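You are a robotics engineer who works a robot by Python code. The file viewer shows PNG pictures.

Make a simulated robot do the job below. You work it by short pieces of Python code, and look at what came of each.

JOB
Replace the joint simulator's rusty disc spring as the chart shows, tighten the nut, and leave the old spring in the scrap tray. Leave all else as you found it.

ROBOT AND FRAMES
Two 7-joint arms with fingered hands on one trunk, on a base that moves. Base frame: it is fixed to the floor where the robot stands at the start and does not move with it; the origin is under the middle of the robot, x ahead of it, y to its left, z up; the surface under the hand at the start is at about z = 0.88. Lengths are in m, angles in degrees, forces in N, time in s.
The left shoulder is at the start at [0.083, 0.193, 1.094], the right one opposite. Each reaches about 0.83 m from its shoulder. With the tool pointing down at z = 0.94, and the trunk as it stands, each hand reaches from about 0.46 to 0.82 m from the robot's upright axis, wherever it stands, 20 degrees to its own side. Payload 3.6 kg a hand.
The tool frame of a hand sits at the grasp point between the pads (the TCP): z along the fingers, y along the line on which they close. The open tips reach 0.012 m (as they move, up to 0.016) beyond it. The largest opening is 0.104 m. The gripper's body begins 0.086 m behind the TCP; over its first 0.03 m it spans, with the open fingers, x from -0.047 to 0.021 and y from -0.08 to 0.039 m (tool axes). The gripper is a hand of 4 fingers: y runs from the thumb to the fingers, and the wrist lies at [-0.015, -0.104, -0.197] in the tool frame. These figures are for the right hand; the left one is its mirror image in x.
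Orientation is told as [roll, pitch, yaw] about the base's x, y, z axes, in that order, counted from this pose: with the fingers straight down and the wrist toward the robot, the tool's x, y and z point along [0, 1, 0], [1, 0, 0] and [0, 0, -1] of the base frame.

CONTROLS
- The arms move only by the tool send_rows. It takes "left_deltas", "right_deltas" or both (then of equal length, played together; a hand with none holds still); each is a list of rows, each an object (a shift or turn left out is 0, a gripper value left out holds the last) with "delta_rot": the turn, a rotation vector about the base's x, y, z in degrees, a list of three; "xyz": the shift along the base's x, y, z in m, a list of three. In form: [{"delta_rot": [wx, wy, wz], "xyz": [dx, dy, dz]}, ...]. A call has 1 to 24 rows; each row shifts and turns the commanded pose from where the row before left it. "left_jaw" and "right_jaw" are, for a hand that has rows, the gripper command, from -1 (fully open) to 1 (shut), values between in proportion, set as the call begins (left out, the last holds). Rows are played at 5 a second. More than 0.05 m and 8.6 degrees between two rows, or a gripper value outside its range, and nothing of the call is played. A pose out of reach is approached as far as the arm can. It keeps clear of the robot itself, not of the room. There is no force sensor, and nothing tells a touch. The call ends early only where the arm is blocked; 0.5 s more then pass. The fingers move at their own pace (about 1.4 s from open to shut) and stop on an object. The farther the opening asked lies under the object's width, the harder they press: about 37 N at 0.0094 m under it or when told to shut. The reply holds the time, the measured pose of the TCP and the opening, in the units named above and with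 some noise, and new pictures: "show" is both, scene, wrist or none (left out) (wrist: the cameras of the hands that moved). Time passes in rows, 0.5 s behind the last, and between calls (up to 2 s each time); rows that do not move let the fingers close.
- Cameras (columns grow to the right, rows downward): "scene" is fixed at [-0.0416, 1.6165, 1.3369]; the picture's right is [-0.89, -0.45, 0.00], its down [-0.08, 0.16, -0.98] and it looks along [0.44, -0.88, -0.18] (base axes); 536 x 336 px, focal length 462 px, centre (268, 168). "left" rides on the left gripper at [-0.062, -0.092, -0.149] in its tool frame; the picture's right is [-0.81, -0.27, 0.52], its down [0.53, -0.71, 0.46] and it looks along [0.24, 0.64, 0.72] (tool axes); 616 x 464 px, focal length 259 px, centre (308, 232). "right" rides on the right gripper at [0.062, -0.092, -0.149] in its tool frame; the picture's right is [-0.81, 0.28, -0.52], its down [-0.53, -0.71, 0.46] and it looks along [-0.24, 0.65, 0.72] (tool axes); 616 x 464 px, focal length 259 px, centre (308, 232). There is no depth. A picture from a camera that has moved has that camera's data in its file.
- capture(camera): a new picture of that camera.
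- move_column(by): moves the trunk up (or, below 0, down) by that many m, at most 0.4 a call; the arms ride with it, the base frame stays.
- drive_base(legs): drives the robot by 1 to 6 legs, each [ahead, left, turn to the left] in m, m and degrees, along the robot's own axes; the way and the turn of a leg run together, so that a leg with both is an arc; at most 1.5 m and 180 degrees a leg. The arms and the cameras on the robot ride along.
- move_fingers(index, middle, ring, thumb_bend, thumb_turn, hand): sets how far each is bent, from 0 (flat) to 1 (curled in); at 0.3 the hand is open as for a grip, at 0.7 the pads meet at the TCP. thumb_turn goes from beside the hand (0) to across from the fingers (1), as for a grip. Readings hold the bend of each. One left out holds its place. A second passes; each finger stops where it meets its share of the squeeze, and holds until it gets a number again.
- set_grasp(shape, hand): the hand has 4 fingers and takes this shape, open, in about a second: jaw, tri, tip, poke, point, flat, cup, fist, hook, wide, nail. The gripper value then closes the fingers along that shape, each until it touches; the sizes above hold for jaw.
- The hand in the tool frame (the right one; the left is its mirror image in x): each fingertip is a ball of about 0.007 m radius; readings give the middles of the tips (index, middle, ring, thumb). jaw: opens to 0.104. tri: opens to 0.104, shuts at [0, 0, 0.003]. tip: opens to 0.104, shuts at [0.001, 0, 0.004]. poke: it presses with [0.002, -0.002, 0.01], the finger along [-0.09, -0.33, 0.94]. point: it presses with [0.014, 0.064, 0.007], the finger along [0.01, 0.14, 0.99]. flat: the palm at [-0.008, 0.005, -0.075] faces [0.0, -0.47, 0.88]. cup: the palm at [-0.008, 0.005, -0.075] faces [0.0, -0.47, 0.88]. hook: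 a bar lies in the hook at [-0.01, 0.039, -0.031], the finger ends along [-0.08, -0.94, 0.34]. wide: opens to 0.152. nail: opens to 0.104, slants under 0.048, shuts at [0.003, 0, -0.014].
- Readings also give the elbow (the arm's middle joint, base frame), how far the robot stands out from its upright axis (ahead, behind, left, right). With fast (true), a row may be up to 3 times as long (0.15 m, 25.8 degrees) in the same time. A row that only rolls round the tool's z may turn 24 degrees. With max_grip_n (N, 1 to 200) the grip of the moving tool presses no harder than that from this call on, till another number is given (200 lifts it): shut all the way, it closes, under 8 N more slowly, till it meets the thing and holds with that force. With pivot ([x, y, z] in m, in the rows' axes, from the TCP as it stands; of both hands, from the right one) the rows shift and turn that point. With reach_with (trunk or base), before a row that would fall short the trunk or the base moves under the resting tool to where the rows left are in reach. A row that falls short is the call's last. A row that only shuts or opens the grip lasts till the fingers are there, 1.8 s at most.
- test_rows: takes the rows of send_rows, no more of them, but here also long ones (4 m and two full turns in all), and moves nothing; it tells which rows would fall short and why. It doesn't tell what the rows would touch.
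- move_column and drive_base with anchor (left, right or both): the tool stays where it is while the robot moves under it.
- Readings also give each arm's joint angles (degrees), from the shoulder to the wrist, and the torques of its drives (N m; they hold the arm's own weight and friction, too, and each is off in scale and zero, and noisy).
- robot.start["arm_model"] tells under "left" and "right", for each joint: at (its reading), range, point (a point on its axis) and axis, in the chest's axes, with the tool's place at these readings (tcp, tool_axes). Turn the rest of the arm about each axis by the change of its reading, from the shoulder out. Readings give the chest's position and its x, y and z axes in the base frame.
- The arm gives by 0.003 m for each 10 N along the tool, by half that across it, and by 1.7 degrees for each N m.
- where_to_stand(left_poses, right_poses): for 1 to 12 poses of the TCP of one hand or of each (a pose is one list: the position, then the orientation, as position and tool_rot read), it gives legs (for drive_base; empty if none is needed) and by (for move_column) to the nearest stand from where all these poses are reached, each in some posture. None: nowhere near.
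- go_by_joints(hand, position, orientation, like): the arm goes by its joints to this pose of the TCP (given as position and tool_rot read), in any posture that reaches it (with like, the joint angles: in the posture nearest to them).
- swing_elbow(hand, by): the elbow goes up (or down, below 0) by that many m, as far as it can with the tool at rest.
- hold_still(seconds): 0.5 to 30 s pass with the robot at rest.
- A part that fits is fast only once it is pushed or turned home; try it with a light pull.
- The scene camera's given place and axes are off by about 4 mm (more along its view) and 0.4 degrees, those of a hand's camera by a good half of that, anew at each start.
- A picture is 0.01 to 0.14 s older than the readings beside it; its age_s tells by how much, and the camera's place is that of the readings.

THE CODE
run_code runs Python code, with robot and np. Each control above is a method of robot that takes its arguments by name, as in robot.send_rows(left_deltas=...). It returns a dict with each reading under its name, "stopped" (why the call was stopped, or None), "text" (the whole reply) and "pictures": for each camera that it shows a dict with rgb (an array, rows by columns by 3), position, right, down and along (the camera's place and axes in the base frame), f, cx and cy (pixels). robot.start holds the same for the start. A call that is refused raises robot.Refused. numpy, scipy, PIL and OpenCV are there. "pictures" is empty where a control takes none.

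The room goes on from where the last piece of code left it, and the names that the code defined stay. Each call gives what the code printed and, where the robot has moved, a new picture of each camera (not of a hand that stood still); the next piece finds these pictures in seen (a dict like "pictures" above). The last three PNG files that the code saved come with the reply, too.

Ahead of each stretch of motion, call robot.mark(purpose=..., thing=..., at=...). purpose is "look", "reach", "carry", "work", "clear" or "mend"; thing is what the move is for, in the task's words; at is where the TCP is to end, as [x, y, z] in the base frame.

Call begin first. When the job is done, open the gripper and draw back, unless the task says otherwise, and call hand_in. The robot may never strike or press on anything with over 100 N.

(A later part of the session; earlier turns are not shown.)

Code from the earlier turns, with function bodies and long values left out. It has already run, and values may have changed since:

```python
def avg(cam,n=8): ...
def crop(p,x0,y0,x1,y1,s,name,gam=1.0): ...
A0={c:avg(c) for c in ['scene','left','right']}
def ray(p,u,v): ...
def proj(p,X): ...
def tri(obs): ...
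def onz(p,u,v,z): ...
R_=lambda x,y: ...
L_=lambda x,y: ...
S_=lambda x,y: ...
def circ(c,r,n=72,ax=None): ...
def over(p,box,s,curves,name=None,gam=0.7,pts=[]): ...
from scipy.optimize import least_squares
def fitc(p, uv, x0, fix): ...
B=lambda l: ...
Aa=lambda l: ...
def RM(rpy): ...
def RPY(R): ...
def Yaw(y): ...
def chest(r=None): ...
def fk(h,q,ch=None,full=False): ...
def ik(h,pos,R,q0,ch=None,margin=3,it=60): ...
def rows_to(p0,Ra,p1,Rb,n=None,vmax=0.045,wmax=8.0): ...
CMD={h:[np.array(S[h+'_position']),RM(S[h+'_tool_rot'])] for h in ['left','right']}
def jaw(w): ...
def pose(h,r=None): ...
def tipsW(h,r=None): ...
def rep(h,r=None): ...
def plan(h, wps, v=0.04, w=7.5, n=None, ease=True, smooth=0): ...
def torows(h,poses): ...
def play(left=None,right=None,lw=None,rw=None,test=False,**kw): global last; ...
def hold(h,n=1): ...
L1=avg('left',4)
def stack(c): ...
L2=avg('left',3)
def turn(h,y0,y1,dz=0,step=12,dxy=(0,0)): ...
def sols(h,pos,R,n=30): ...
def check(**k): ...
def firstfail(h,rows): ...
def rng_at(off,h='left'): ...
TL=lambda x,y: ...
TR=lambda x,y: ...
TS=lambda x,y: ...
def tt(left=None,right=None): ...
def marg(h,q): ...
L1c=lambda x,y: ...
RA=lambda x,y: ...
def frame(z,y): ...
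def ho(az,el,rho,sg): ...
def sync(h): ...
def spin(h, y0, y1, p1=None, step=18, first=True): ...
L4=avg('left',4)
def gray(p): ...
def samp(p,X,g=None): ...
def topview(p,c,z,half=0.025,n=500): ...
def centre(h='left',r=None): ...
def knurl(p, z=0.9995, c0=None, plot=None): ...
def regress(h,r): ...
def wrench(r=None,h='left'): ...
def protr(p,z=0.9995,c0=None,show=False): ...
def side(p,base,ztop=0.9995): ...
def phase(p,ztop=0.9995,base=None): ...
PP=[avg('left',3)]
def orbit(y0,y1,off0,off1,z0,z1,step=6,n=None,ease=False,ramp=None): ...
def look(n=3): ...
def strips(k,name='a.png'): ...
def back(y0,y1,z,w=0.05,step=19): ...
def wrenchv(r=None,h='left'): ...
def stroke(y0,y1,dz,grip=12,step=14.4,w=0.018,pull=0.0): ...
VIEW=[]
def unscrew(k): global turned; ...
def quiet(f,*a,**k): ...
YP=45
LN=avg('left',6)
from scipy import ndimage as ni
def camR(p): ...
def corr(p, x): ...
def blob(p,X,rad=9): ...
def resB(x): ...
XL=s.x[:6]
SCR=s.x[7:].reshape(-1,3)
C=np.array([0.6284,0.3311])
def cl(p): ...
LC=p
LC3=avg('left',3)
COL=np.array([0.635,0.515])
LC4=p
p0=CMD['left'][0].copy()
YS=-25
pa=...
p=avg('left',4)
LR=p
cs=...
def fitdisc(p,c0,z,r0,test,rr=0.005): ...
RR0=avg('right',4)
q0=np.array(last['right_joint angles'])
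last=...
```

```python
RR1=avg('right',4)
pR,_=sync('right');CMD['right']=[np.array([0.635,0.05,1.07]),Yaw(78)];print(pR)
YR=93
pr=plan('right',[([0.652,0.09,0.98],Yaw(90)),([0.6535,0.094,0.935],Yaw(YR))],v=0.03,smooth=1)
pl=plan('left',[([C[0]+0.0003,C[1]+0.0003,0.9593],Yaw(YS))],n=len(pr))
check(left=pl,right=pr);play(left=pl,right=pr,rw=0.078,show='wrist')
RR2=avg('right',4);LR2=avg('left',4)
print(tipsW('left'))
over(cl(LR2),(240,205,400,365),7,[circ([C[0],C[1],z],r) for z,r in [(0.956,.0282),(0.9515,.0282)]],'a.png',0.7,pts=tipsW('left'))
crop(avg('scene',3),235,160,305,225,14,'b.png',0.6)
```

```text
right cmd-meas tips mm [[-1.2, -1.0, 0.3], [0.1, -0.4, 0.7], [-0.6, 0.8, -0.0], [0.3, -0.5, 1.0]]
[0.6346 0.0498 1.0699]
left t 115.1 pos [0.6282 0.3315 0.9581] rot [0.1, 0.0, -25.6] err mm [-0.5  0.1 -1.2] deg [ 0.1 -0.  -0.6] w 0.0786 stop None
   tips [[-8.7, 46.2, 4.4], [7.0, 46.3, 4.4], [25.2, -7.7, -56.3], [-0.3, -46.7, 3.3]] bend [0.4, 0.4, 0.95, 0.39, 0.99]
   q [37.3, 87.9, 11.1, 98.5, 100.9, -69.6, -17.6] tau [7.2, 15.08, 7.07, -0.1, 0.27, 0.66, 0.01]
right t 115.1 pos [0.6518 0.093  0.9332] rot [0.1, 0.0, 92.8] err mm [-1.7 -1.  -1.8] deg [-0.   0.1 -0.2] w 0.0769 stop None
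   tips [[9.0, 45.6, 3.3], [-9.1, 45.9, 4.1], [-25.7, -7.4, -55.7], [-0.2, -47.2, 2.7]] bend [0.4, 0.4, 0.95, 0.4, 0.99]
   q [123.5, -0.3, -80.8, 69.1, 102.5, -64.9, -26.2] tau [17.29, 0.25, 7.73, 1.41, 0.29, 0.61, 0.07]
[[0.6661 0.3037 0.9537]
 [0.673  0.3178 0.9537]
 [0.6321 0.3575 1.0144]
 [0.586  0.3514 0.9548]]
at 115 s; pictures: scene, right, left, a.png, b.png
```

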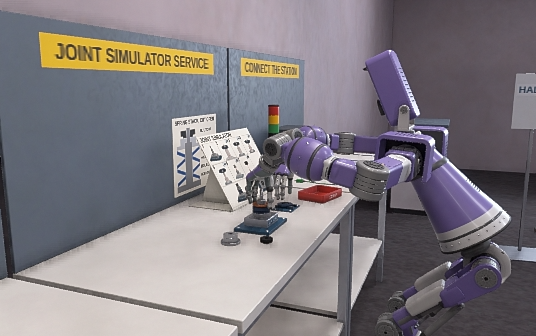

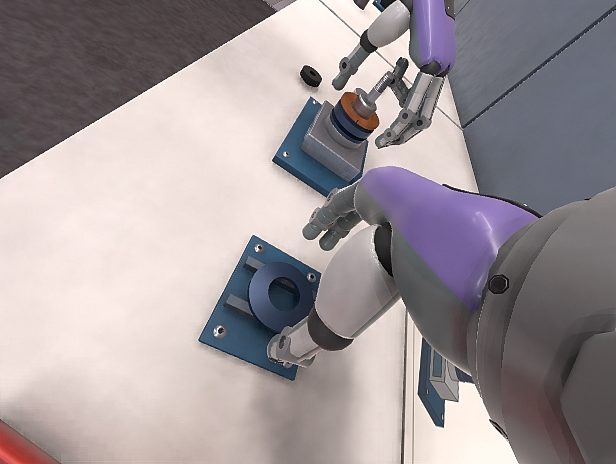

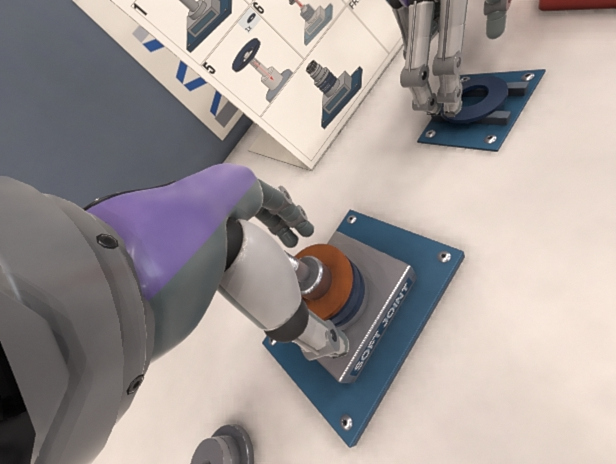

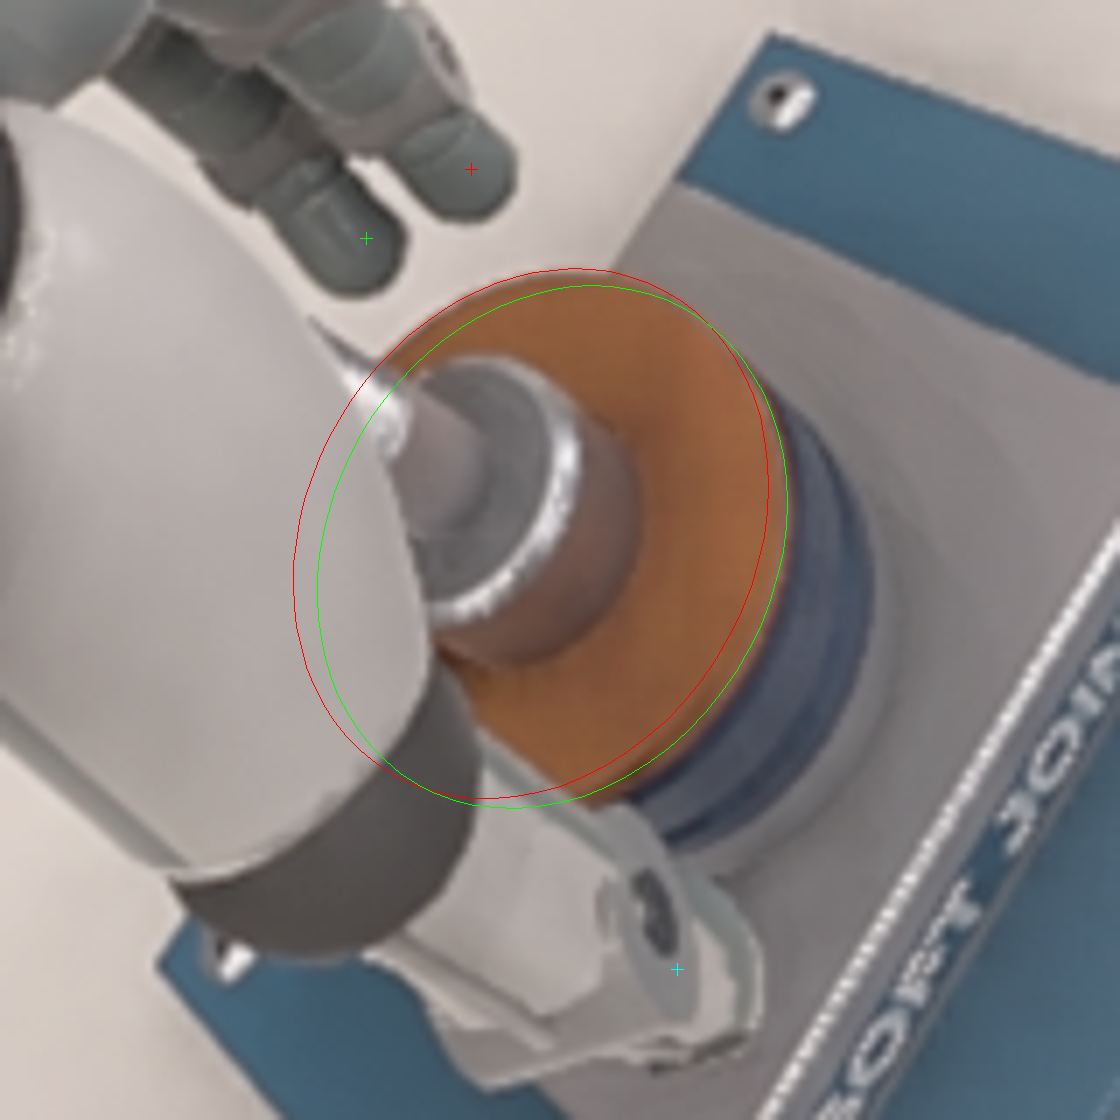

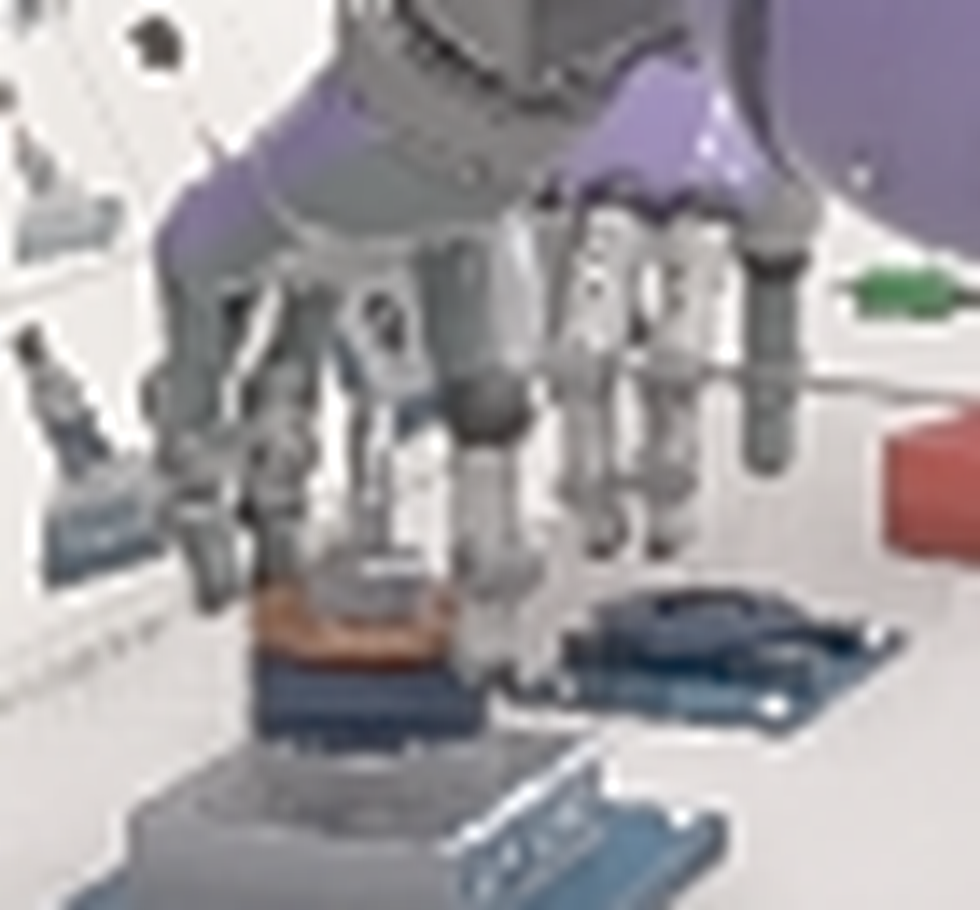

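```python
cs_=np.array([[0.6861,0.1428],[0.6967,0.0446],[0.619,0.0377],[0.6103,0.1358]]);cc=cs_.mean(0)
SC2=[onz(RR0,100+x/11,205+y/11,0.883) for x,y in [(455,170),(980,418),(778,745),(188,495)]]
PT=np.vstack([SCR,SC2])
VL=[A0['left'],L1,L2,L4,LN,LC,LC3,LC4,LR,LR2]+PP+VIEW;VR=[A0['right'],RR0,RR1,RR2]
def blob2(p,X,pc):
    d=np.linalg.norm(X-p['position']);z=(X-p['position'])@p['along']
    if z<0.03: return None
    u,v=proj(pc,X);rad=int(np.clip(259/z*0.009+2,5,18))
    if not(rad+1<u<616-rad-2 and rad+1<v<464-rad-2): return None
    a=p['rgb'].astype(float);u0,v0=int(u)-rad,int(v)-rad;w=a[v0:v0+2*rad+1,u0:u0+2*rad+1]
    blue=(w[...,2]-w[...,0])/(w.sum(2)/3+8)>0.3
    lab,n=ni.label(~blue);best=None
    for k in range(1,n+1):
        m=lab==k
        if m[0].any() or m[-1].any() or m[:,0].any() or m[:,-1].any() or m.sum()<6: continue
        if best is None or m.sum()>best.sum():best=m
    if best is None:return None
    best=ni.binary_fill_holes(best)
    yy,xx=np.nonzero(best);return np.array([u0+xx.mean()+0.5,v0+yy.mean()+0.5])
XR=np.zeros(6)
for it in range(2):
    obs=[]
    for h,V,xc in ((0,VL,XL),(1,VR,XR)):
        for p in V:
            for k,X in enumerate(PT):
                b=blob2(p,X,corr(p,xc))
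                if b is not None and np.linalg.norm(b-proj(corr(p,xc),X))<6: obs.append((h,p,k,b))
    def resB(x):
        X=x[12:].reshape(-1,3)
        return np.concatenate([proj(corr(p,x[6*h:6*h+6]),X[k])-b for h,p,k,b in obs]+[x[:3]/0.004,x[3:6]/0.008,x[6:9]/0.004,x[9:12]/0.008,(X[:4,2]-X[:4,2].mean())/0.0003,(X[4:,2]-X[4:,2].mean())/0.0003])
    s=least_squares(resB,np.r_[XL,XR,PT.ravel()],loss='soft_l1',x_scale=0.001)
    XL,XR,PT=s.x[:6],s.x[6:12],s.x[12:].reshape(-1,3)
r_=s.fun[:2*len(obs)].reshape(-1,2)
print(len(obs),sum(o[0] for o in obs),np.bincount([o[2] for o in obs]),r_.std(0));print(XL*1000,XR*1000);print(PT,PT[:4].mean(0),PT[4:].mean(0))
def cr(p): return corr(p,XR)
def spare(c,zt=0.8985,zr=0.8945,zb=0.890): return [circ([c[0],c[1],zt],.0143),circ([c[0],c[1],zr],.0282),circ([c[0],c[1],zb],.0282)]
c=[0.6535,0.0945]
over(cr(RR2),(215,240,335,350),10,spare(c),'a.png',0.55)
over(cl(LR),(425,95,545,190),10,spare(c),'b.png',0.55)
over(cr(RR1),(215,255,295,340),13,spare(c),'c.png',0.55)
```

```text
99 20 [17 13 13 22 12  3  5 14] [0.502  0.6123]
[ 1.4726  2.5573 -2.5775 -2.624  -0.4116  2.0389] [-1.3502  2.0214 -2.1691  3.0184 -1.8217  2.624 ]
[[0.5729 0.4009 0.8896]
 [0.6706 0.4098 0.8895]
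 [0.6834 0.2619 0.8897]
 [0.5859 0.2534 0.8897]
 [0.6756 0.1334 0.881 ]
 [0.682  0.0559 0.8809]
 [0.6244 0.0506 0.8809]
 [0.6173 0.1283 0.881 ]] [0.6282 0.3315 0.8896] [0.6498 0.092  0.8809]
at 115 s; pictures: a.png, b.png, c.png
```

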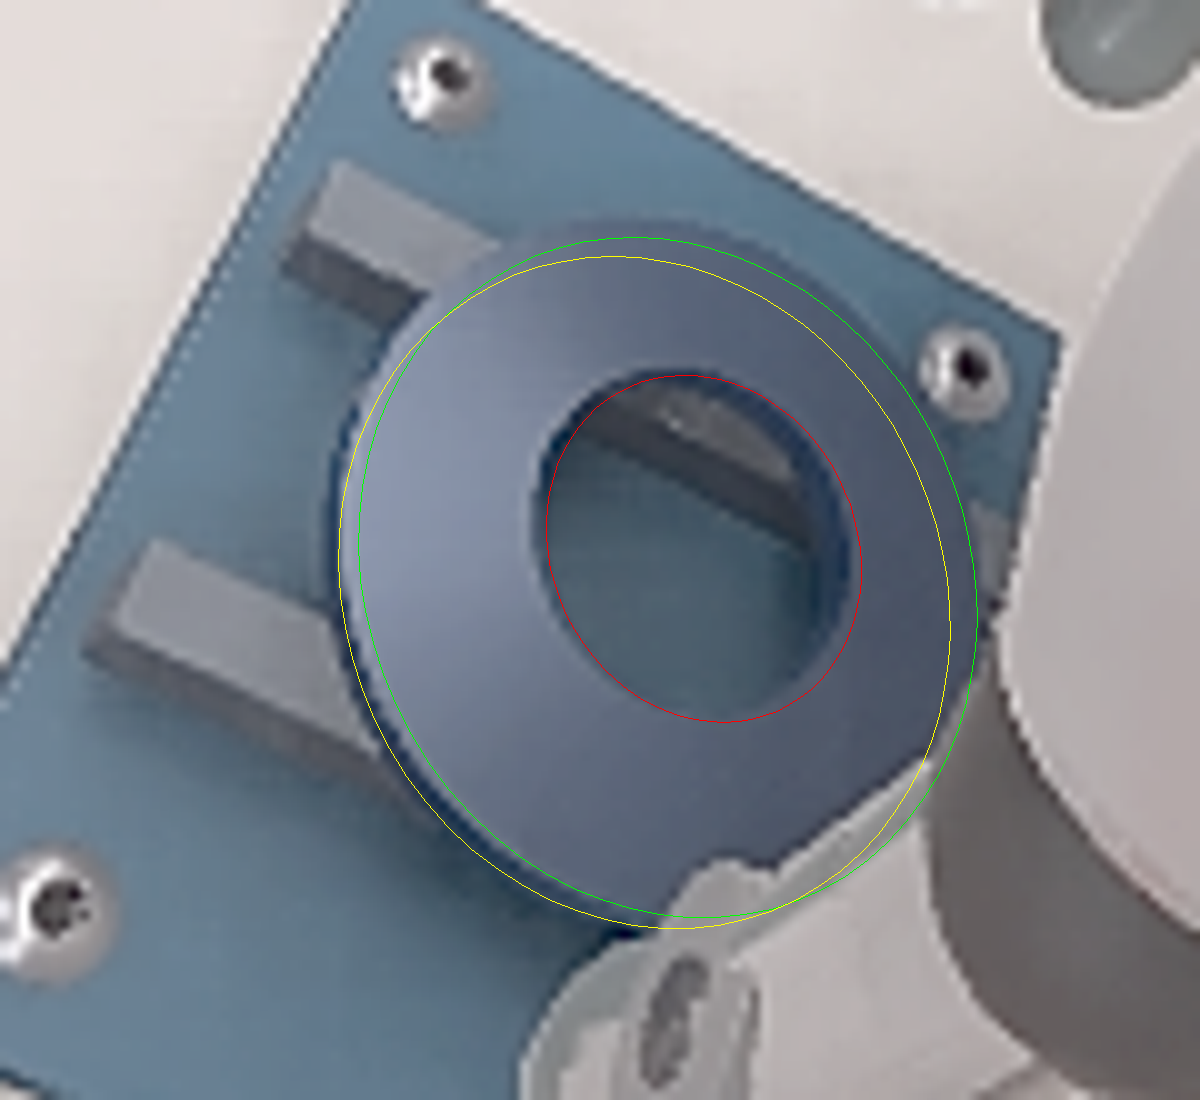

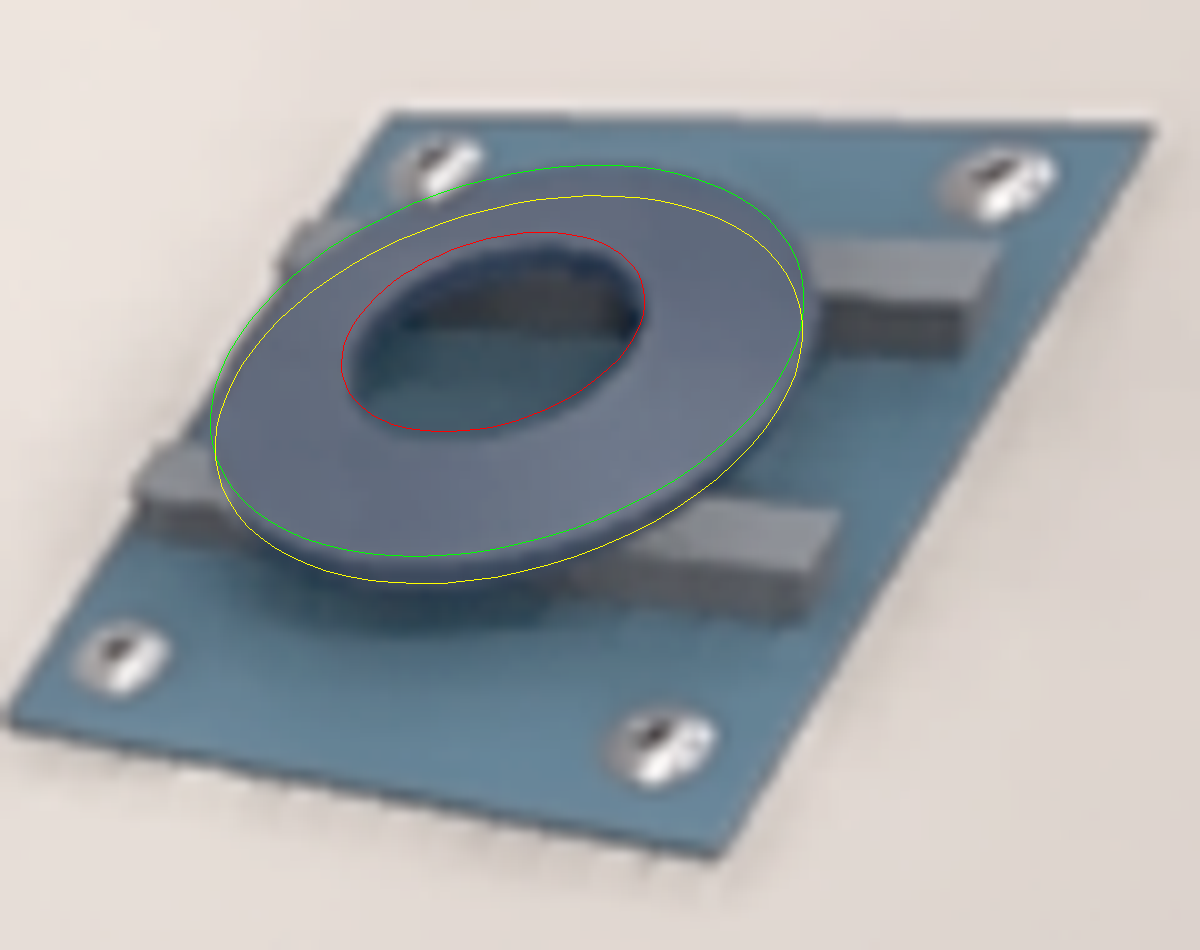

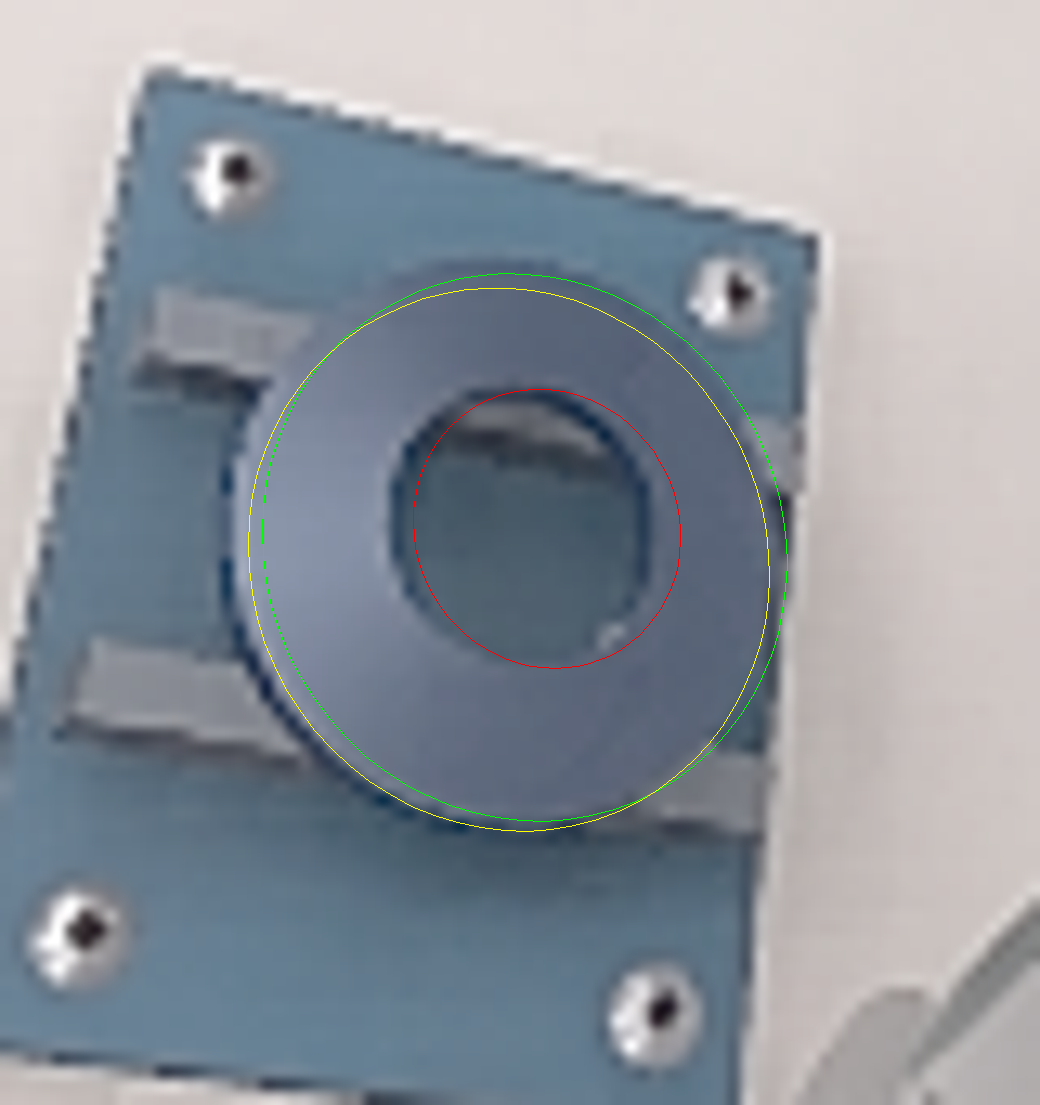

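```python
Ar=lambda l:[(cr(RR2),215+x/10,240+y/10) for x,y in l];Al=lambda l:[(cl(LR),425+x/10,95+y/10) for x,y in l]
hole=Ar([(532,520),(560,420),(620,375),(690,370),(780,410),(840,490),(853,580),(810,680),(720,720),(630,690),(560,610)])+Al([(348,390),(375,325),(450,268),(540,243),(615,262),(648,310),(610,375),(530,420),(440,440),(375,428)])
rimt=Ar([(500,243),(600,216),(720,228),(830,290),(915,380),(975,510),(350,560),(385,715),(480,850)])+Al([(420,197),(520,165),(620,160),(730,182),(800,240),(330,555),(450,565),(600,525)])
rimb=Ar([(330,600),(375,740),(450,840),(540,905),(620,935)])+Al([(250,540),(340,585),(450,592),(570,565),(700,497),(780,420)])
def rs(x):
    o=[]
    for L_,z,r in ((hole,x[2],x[5]),(rimt,x[3],x[6]),(rimb,x[4],x[6])):
        o+=[np.linalg.norm(onz(p,u,v,z)[:2]-x[:2])-r for p,u,v in L_]
    return np.array(o)*1000
s=least_squares(rs,[0.652,0.095,0.898,0.894,0.89,0.0143,0.029],x_scale=0.001);print(s.x,s.fun.std())
over(cl(LR2),(240,205,400,365),7,[circ([0.6282,0.3313,z],r) for z,r in [(0.9555,.029),(0.951,.029),(0.952,0.0143)]],'a.png',0.7,pts=tipsW('left'))
over(cl(LN),(506,0,616,215),6,[circ([0.6282,0.3313,z],r) for z,r in [(0.9555,.029),(0.951,.029),(0.946,.029),(0.937,.029)]],'b.png',0.6)
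over(cr(RR2),(320,50,420,160),10,[circ([0.6282,0.3313,z],r) for z,r in [(0.9555,.029),(0.951,.029),(0.946,.029),(0.937,.029),(1.005,0.005),(0.968,0.0135)]],'c.png',0.6,pts=tipsW('left'))
```

```text
[0.653  0.0949 0.8974 0.8949 0.8909 0.0142 0.0293] 0.43745212975720393
at 115 s; pictures: a.png, b.png, c.png
```

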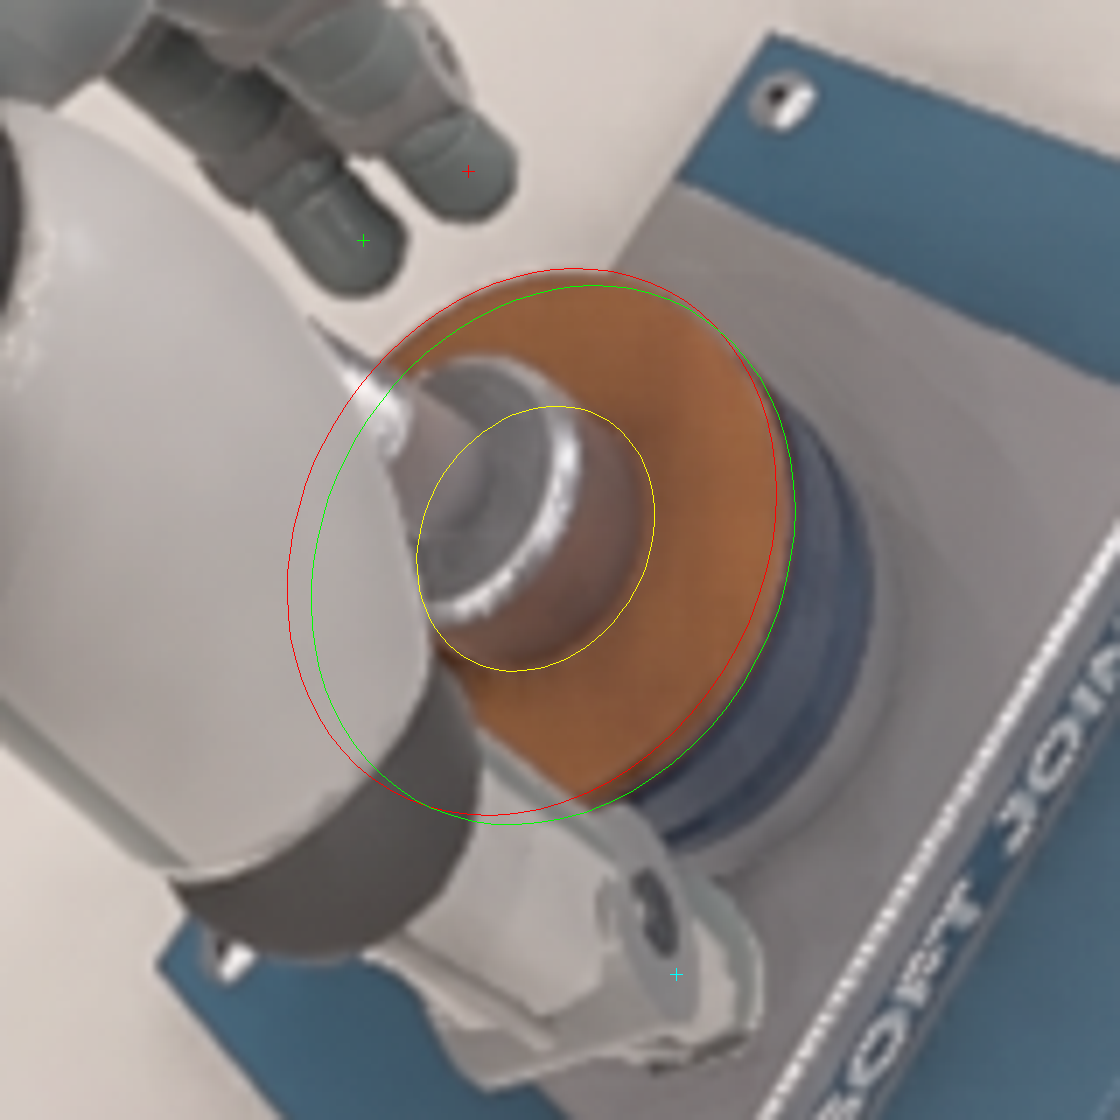

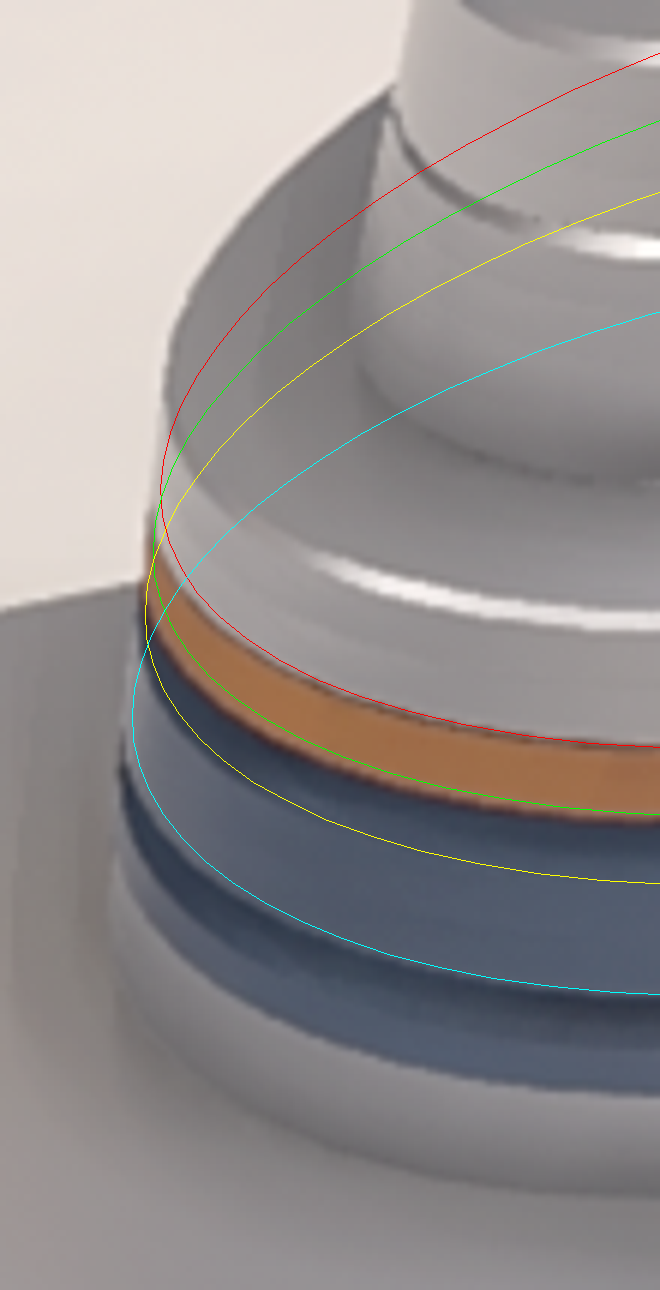

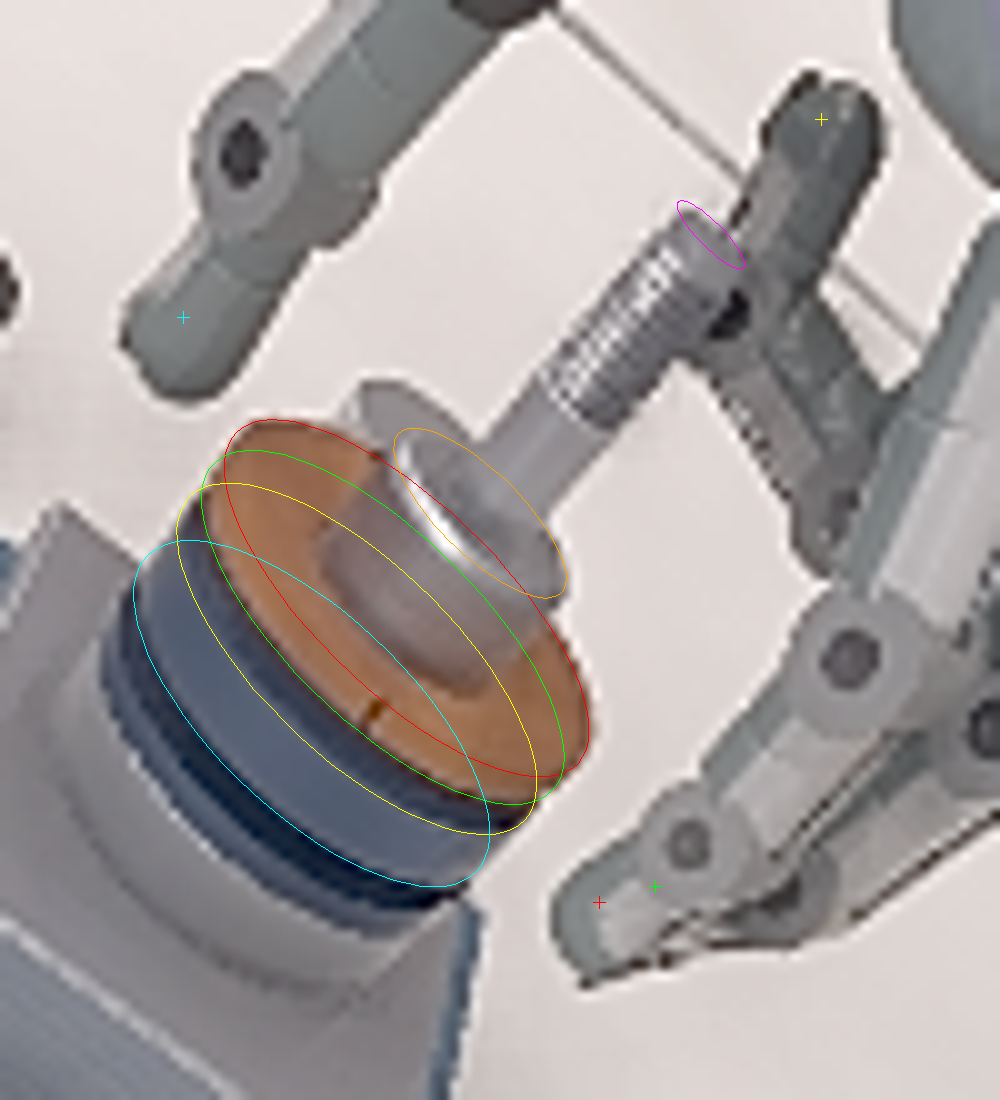

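```python
C=np.array([0.6283,0.3312]);SPC=np.array([0.653,0.095])
pr=plan('right',[([SPC[0]+0.001,SPC[1]+0.0015,0.8983],Yaw(YR))],n=5)
pl=[(CMD['left'][0]-[0,0,0.0005],Yaw(YS))]*5
check(left=pl,right=pr);play(left=pl,right=pr,lw=0.042,max_grip_n=12);RUG=dict(tcp=pose('left')[0],c=centre());wrench()
print(tipsW('right'))
RR3=avg('right',3);LR3=avg('left',3)
def spare(c,zt=0.8974,zr=0.8949,zb=0.8909): return [circ([c[0],c[1],zt],.0142),circ([c[0],c[1],zr],.0293),circ([c[0],c[1],zb],.0293)]
over(cr(RR3),(215,200,375,375),6,spare(SPC),'a.png',0.55,pts=tipsW('right'))
over(cl(LR3),(400,40,560,160),8,spare(SPC),'b.png',0.55,pts=tipsW('right'))
over(cr(RR3),(320,0,460,130),8,[circ([C[0],C[1],z],r) for z,r in [(0.9555,.029),(0.951,.029)]],'c.png',0.6,pts=tipsW('left'))
```

```text
left t 116.6 pos [0.6293 0.3303 0.9569] rot [0.1, 0.0, -25.6] err mm [ 0.6 -1.1 -1.9] deg [ 0.1 -0.  -0.6] w 0.0492 stop None
   tips [[-8.9, 30.0, 3.9], [7.7, 30.5, 2.7], [25.1, -6.3, -61.1], [-0.1, -35.0, 2.9]] bend [0.52, 0.53, 0.99, 0.51, 1.0]
   q [37.2, 87.6, 11.2, 98.5, 100.7, -69.7, -17.6] tau [7.85, 14.65, 7.3, 0.19, 0.34, 0.66, 0.07]
right t 116.6 pos [0.6545 0.0966 0.8975] rot [0.1, -0.1, 92.8] err mm [ 0.5  0.1 -0.8] deg [ 0.1  0.1 -0.2] w 0.077 stop None
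   tips [[9.0, 45.6, 3.3], [-9.1, 45.9, 4.1], [-25.7, -7.4, -55.7], [-0.2, -47.2, 2.7]] bend [0.4, 0.4, 0.95, 0.4, 0.99]
   q [119.6, -0.7, -82.2, 68.6, 99.9, -62.4, -27.5] tau [17.13, -0.62, 7.89, 1.72, 0.33, 0.54, 0.08]
   grip centre tool mm [ 0.4 -1.8  3.2] R 33.2 world [0.6278 0.3314 0.9537]
   F(hand on thing) [ 0.  -0.2  0.8] Mz -0.01 resid [ 0.32 -0.14 -0.18  0.04 -0.01 -0.01  0.  ]
[[0.6433 0.1417 0.8943]
 [0.6613 0.1429 0.8935]
 [0.6806 0.0904 0.9531]
 [0.657  0.0495 0.8947]]
at 117 s; pictures: scene, right, left, a.png, b.png, c.png
```

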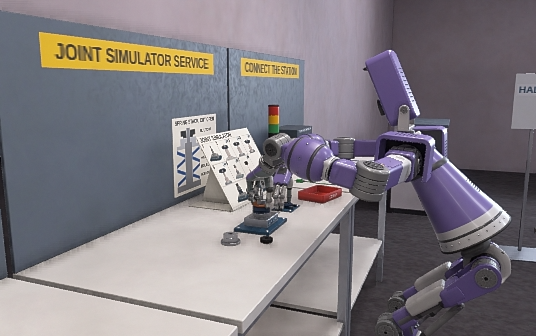

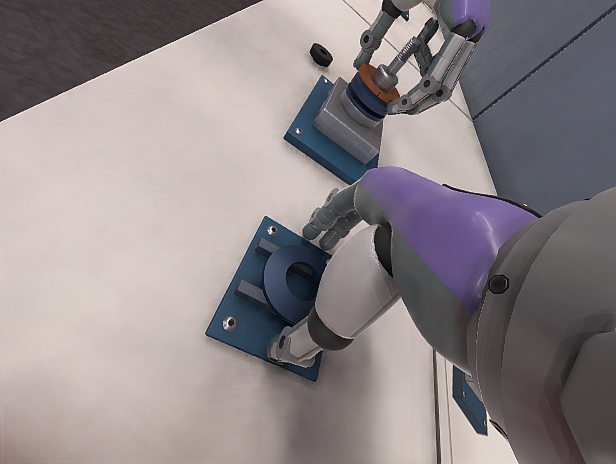

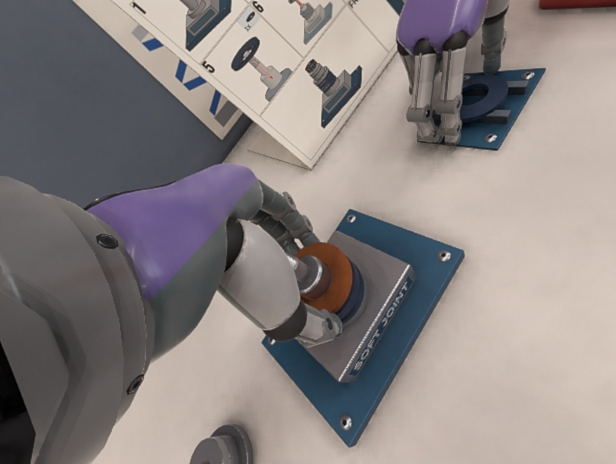

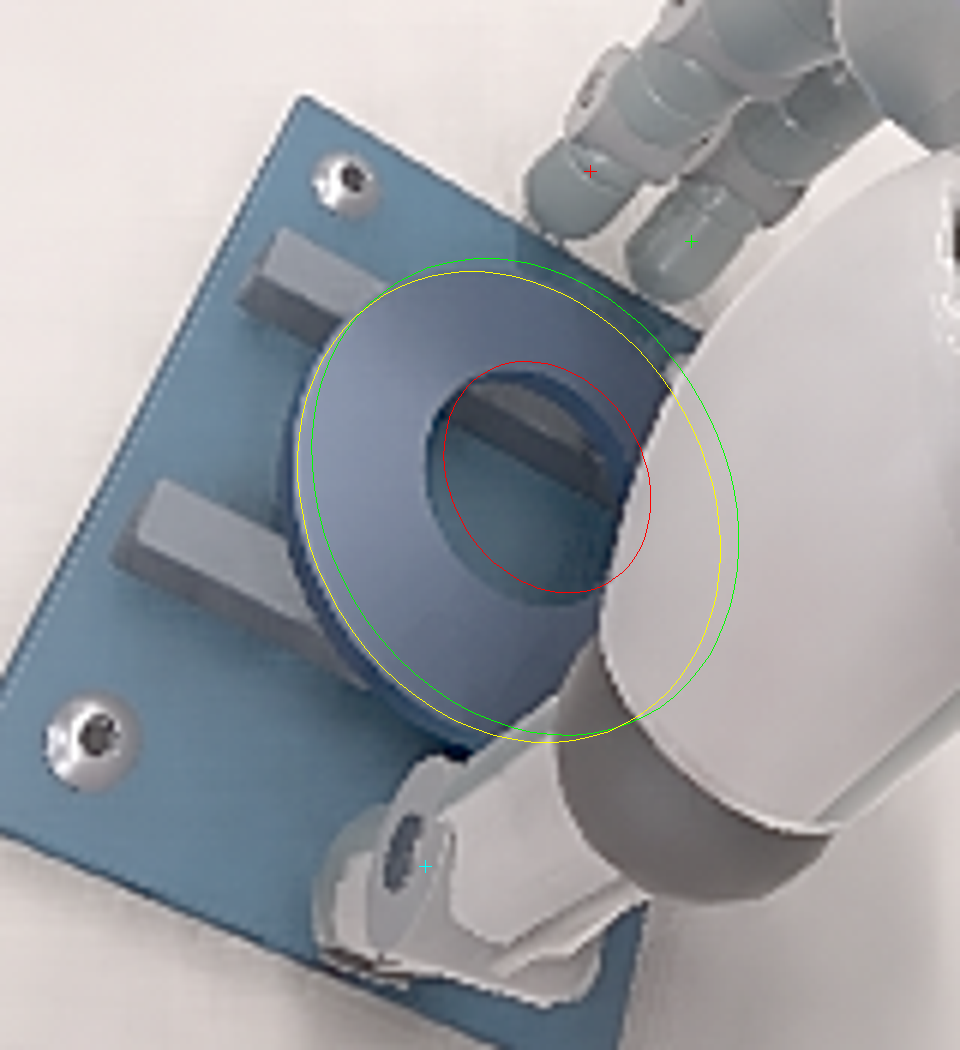

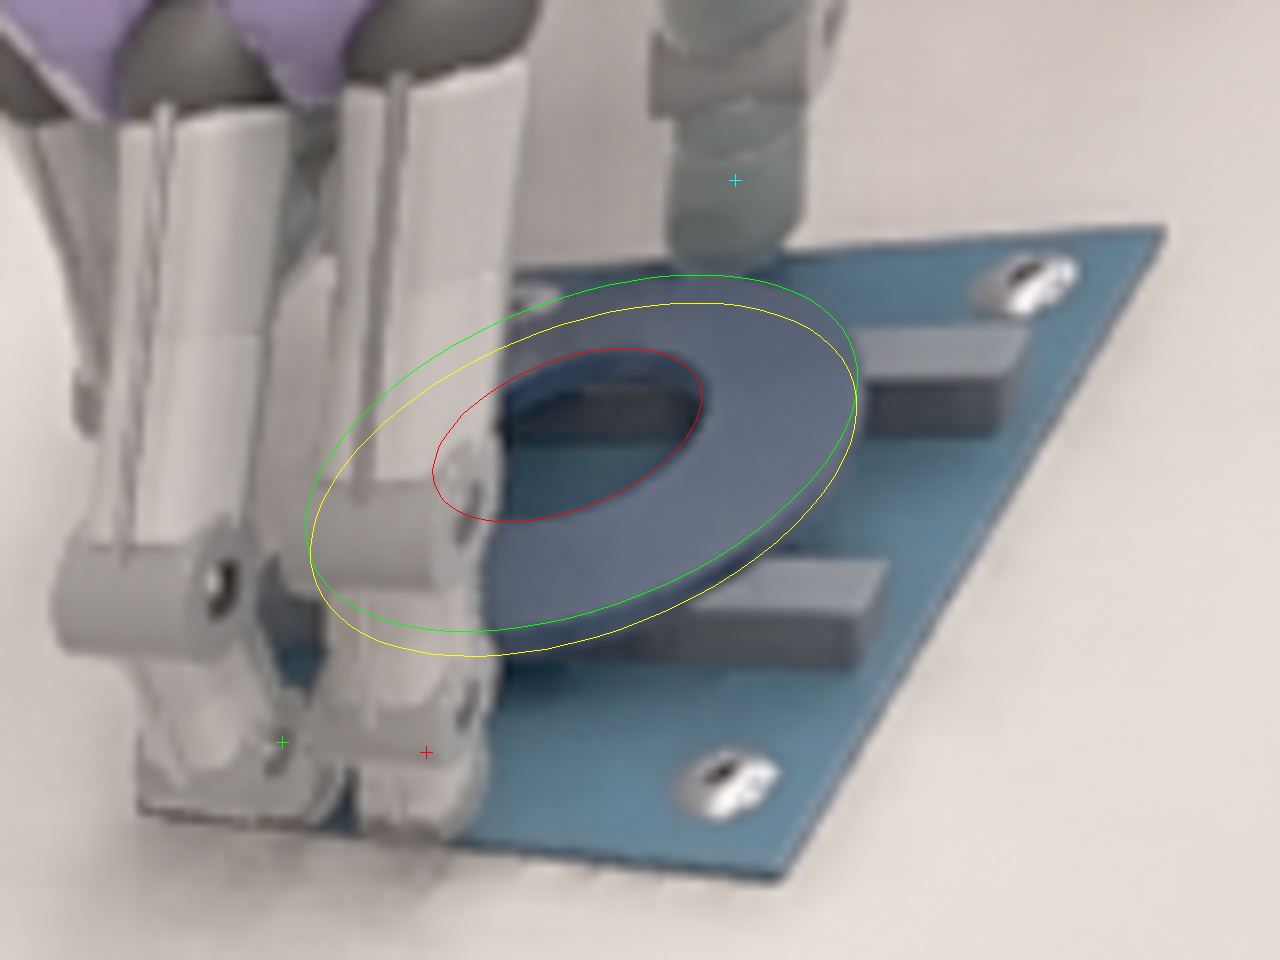

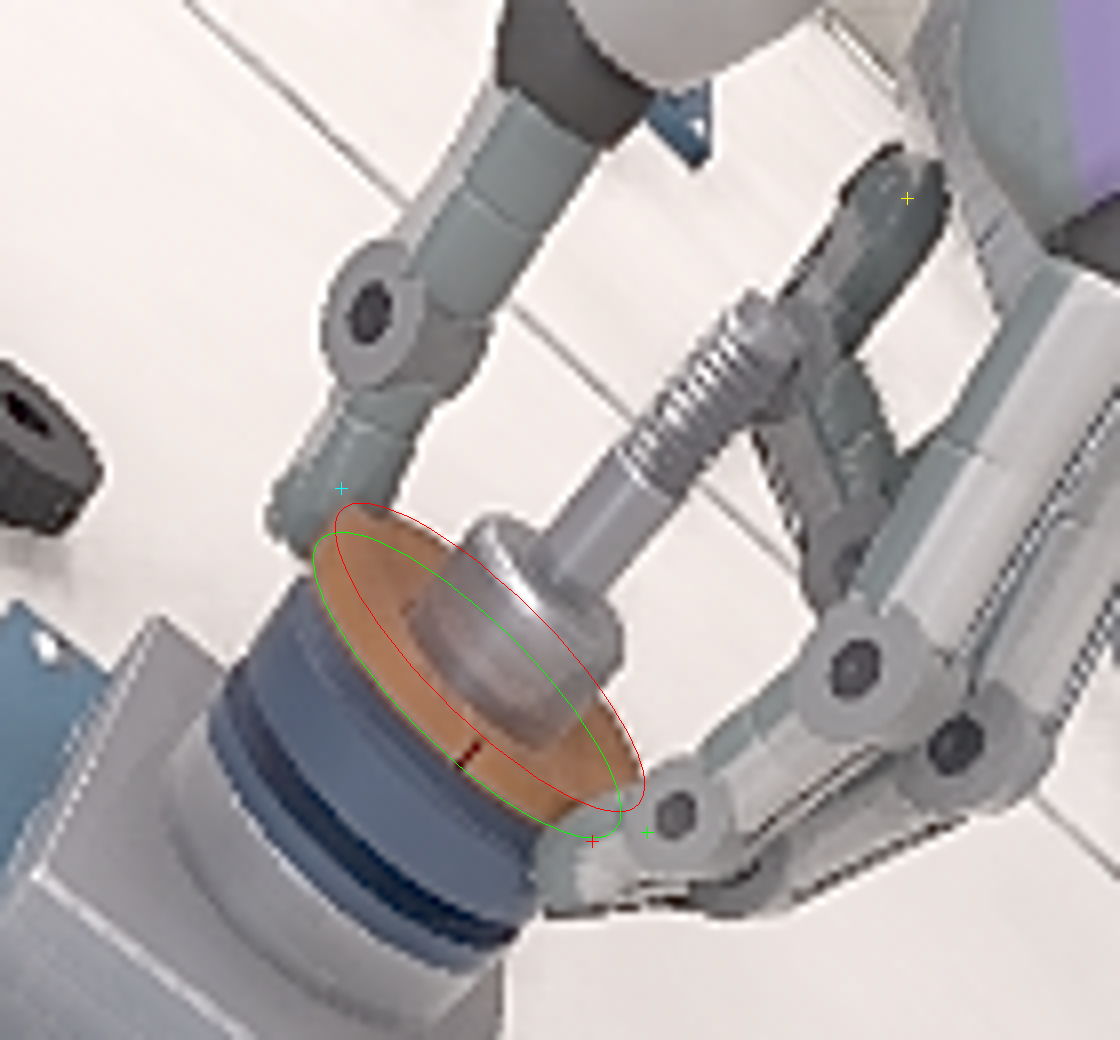

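```python
play(right=[(CMD['right'][0]+[-0.0015,0,-0.0005],Yaw(YR))]*2,rw=0.042,max_grip_n=12);centre('right')
assert 0.045<last['right_width']<0.056
robot.mark(purpose='carry',thing='rusty disc spring',at=[C[0],C[1],1.025])
pl=plan('left',[(CMD['left'][0]+[0,0,0.022],Yaw(YS))],v=0.006)
pr=plan('right',[(CMD['right'][0]+[0,0,0.03],Yaw(YR))],n=len(pl))
check(left=pl,right=pr);play(left=pl,right=pr,show='wrist');centre();wrench();centre('right')
RR4=avg('right',3);LR4=avg('left',3)
over(cr(RR4),(215,200,375,375),6,[],'a.png',0.55,pts=tipsW('right'))
over(cl(LR4),(380,0,540,120),8,[],'b.png',0.55,pts=tipsW('right'))
over(cr(RR4),(310,10,450,140),8,[],'c.png',0.6,pts=tipsW('left'))
```

```text
right t 117.5 pos [0.6519 0.0946 0.8981] rot [0.1, -0.1, 92.8] err mm [-0.6 -1.9  0.3] deg [ 0.1  0.1 -0.2] w 0.0521 stop None
   tips [[9.0, 32.2, 3.8], [-8.7, 31.0, 4.1], [-25.7, -7.4, -55.7], [0.4, -35.8, 2.9]] bend [0.51, 0.51, 0.95, 0.48, 1.0]
   q [119.6, -0.4, -82.2, 69.4, 99.7, -62.3, -27.0] tau [16.97, -1.24, 7.85, 1.22, 0.36, 0.43, 0.0]
   grip centre tool mm [ 2.4 -1.5  3.6] R 34.3 world [0.6496 0.093  0.8945]
left t 119.1 pos [0.6291 0.3309 0.9785] rot [0.2, 0.0, -25.6] err mm [ 0.4 -0.5 -2.3] deg [ 0.2 -0.1 -0.6] w 0.0481 stop None
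   tips [[-8.9, 30.0, 3.9], [8.4, 29.3, 3.6], [25.5, -3.9, -66.3], [-0.1, -35.0, 2.9]] bend [0.52, 0.52, 1.0, 0.52, 1.0]
   q [37.6, 91.8, 10.6, 97.7, 104.8, -68.9, -17.9] tau [7.74, 14.53, 7.6, -0.31, 0.21, 0.68, 0.09]
right t 119.1 pos [0.6527 0.0979 0.9266] rot [0.1, 0.0, 92.8] err mm [ 0.2  1.4 -1.2] deg [-0.   0.1 -0.2] w 0.0482 stop None
   tips [[9.9, 31.2, 3.6], [-8.0, 30.0, 3.1], [-25.1, -4.9, -64.8], [-0.9, -34.5, 3.4]] bend [0.52, 0.52, 1.0, 0.5, 1.0]
   q [122.1, -1.1, -80.0, 68.4, 100.8, -65.1, -26.3] tau [17.55, -0.95, 8.15, 1.1, 0.42, 0.57, 0.02]
   grip centre tool mm [-1.5 -2.1  3.5] R 32.9 world [0.6265 0.3304 0.975 ]
   F(hand on thing) [0.2 0.3 0.8] Mz 0.02 resid [ 0.26 -0.3   0.1   0.19 -0.04 -0.01  0.  ]
   grip centre tool mm [ 3.1 -1.4  3.4] R 33.3 world [0.6497 0.0963 0.9232]
at 119 s; pictures: scene, right, left, a.png, b.png, c.png
```

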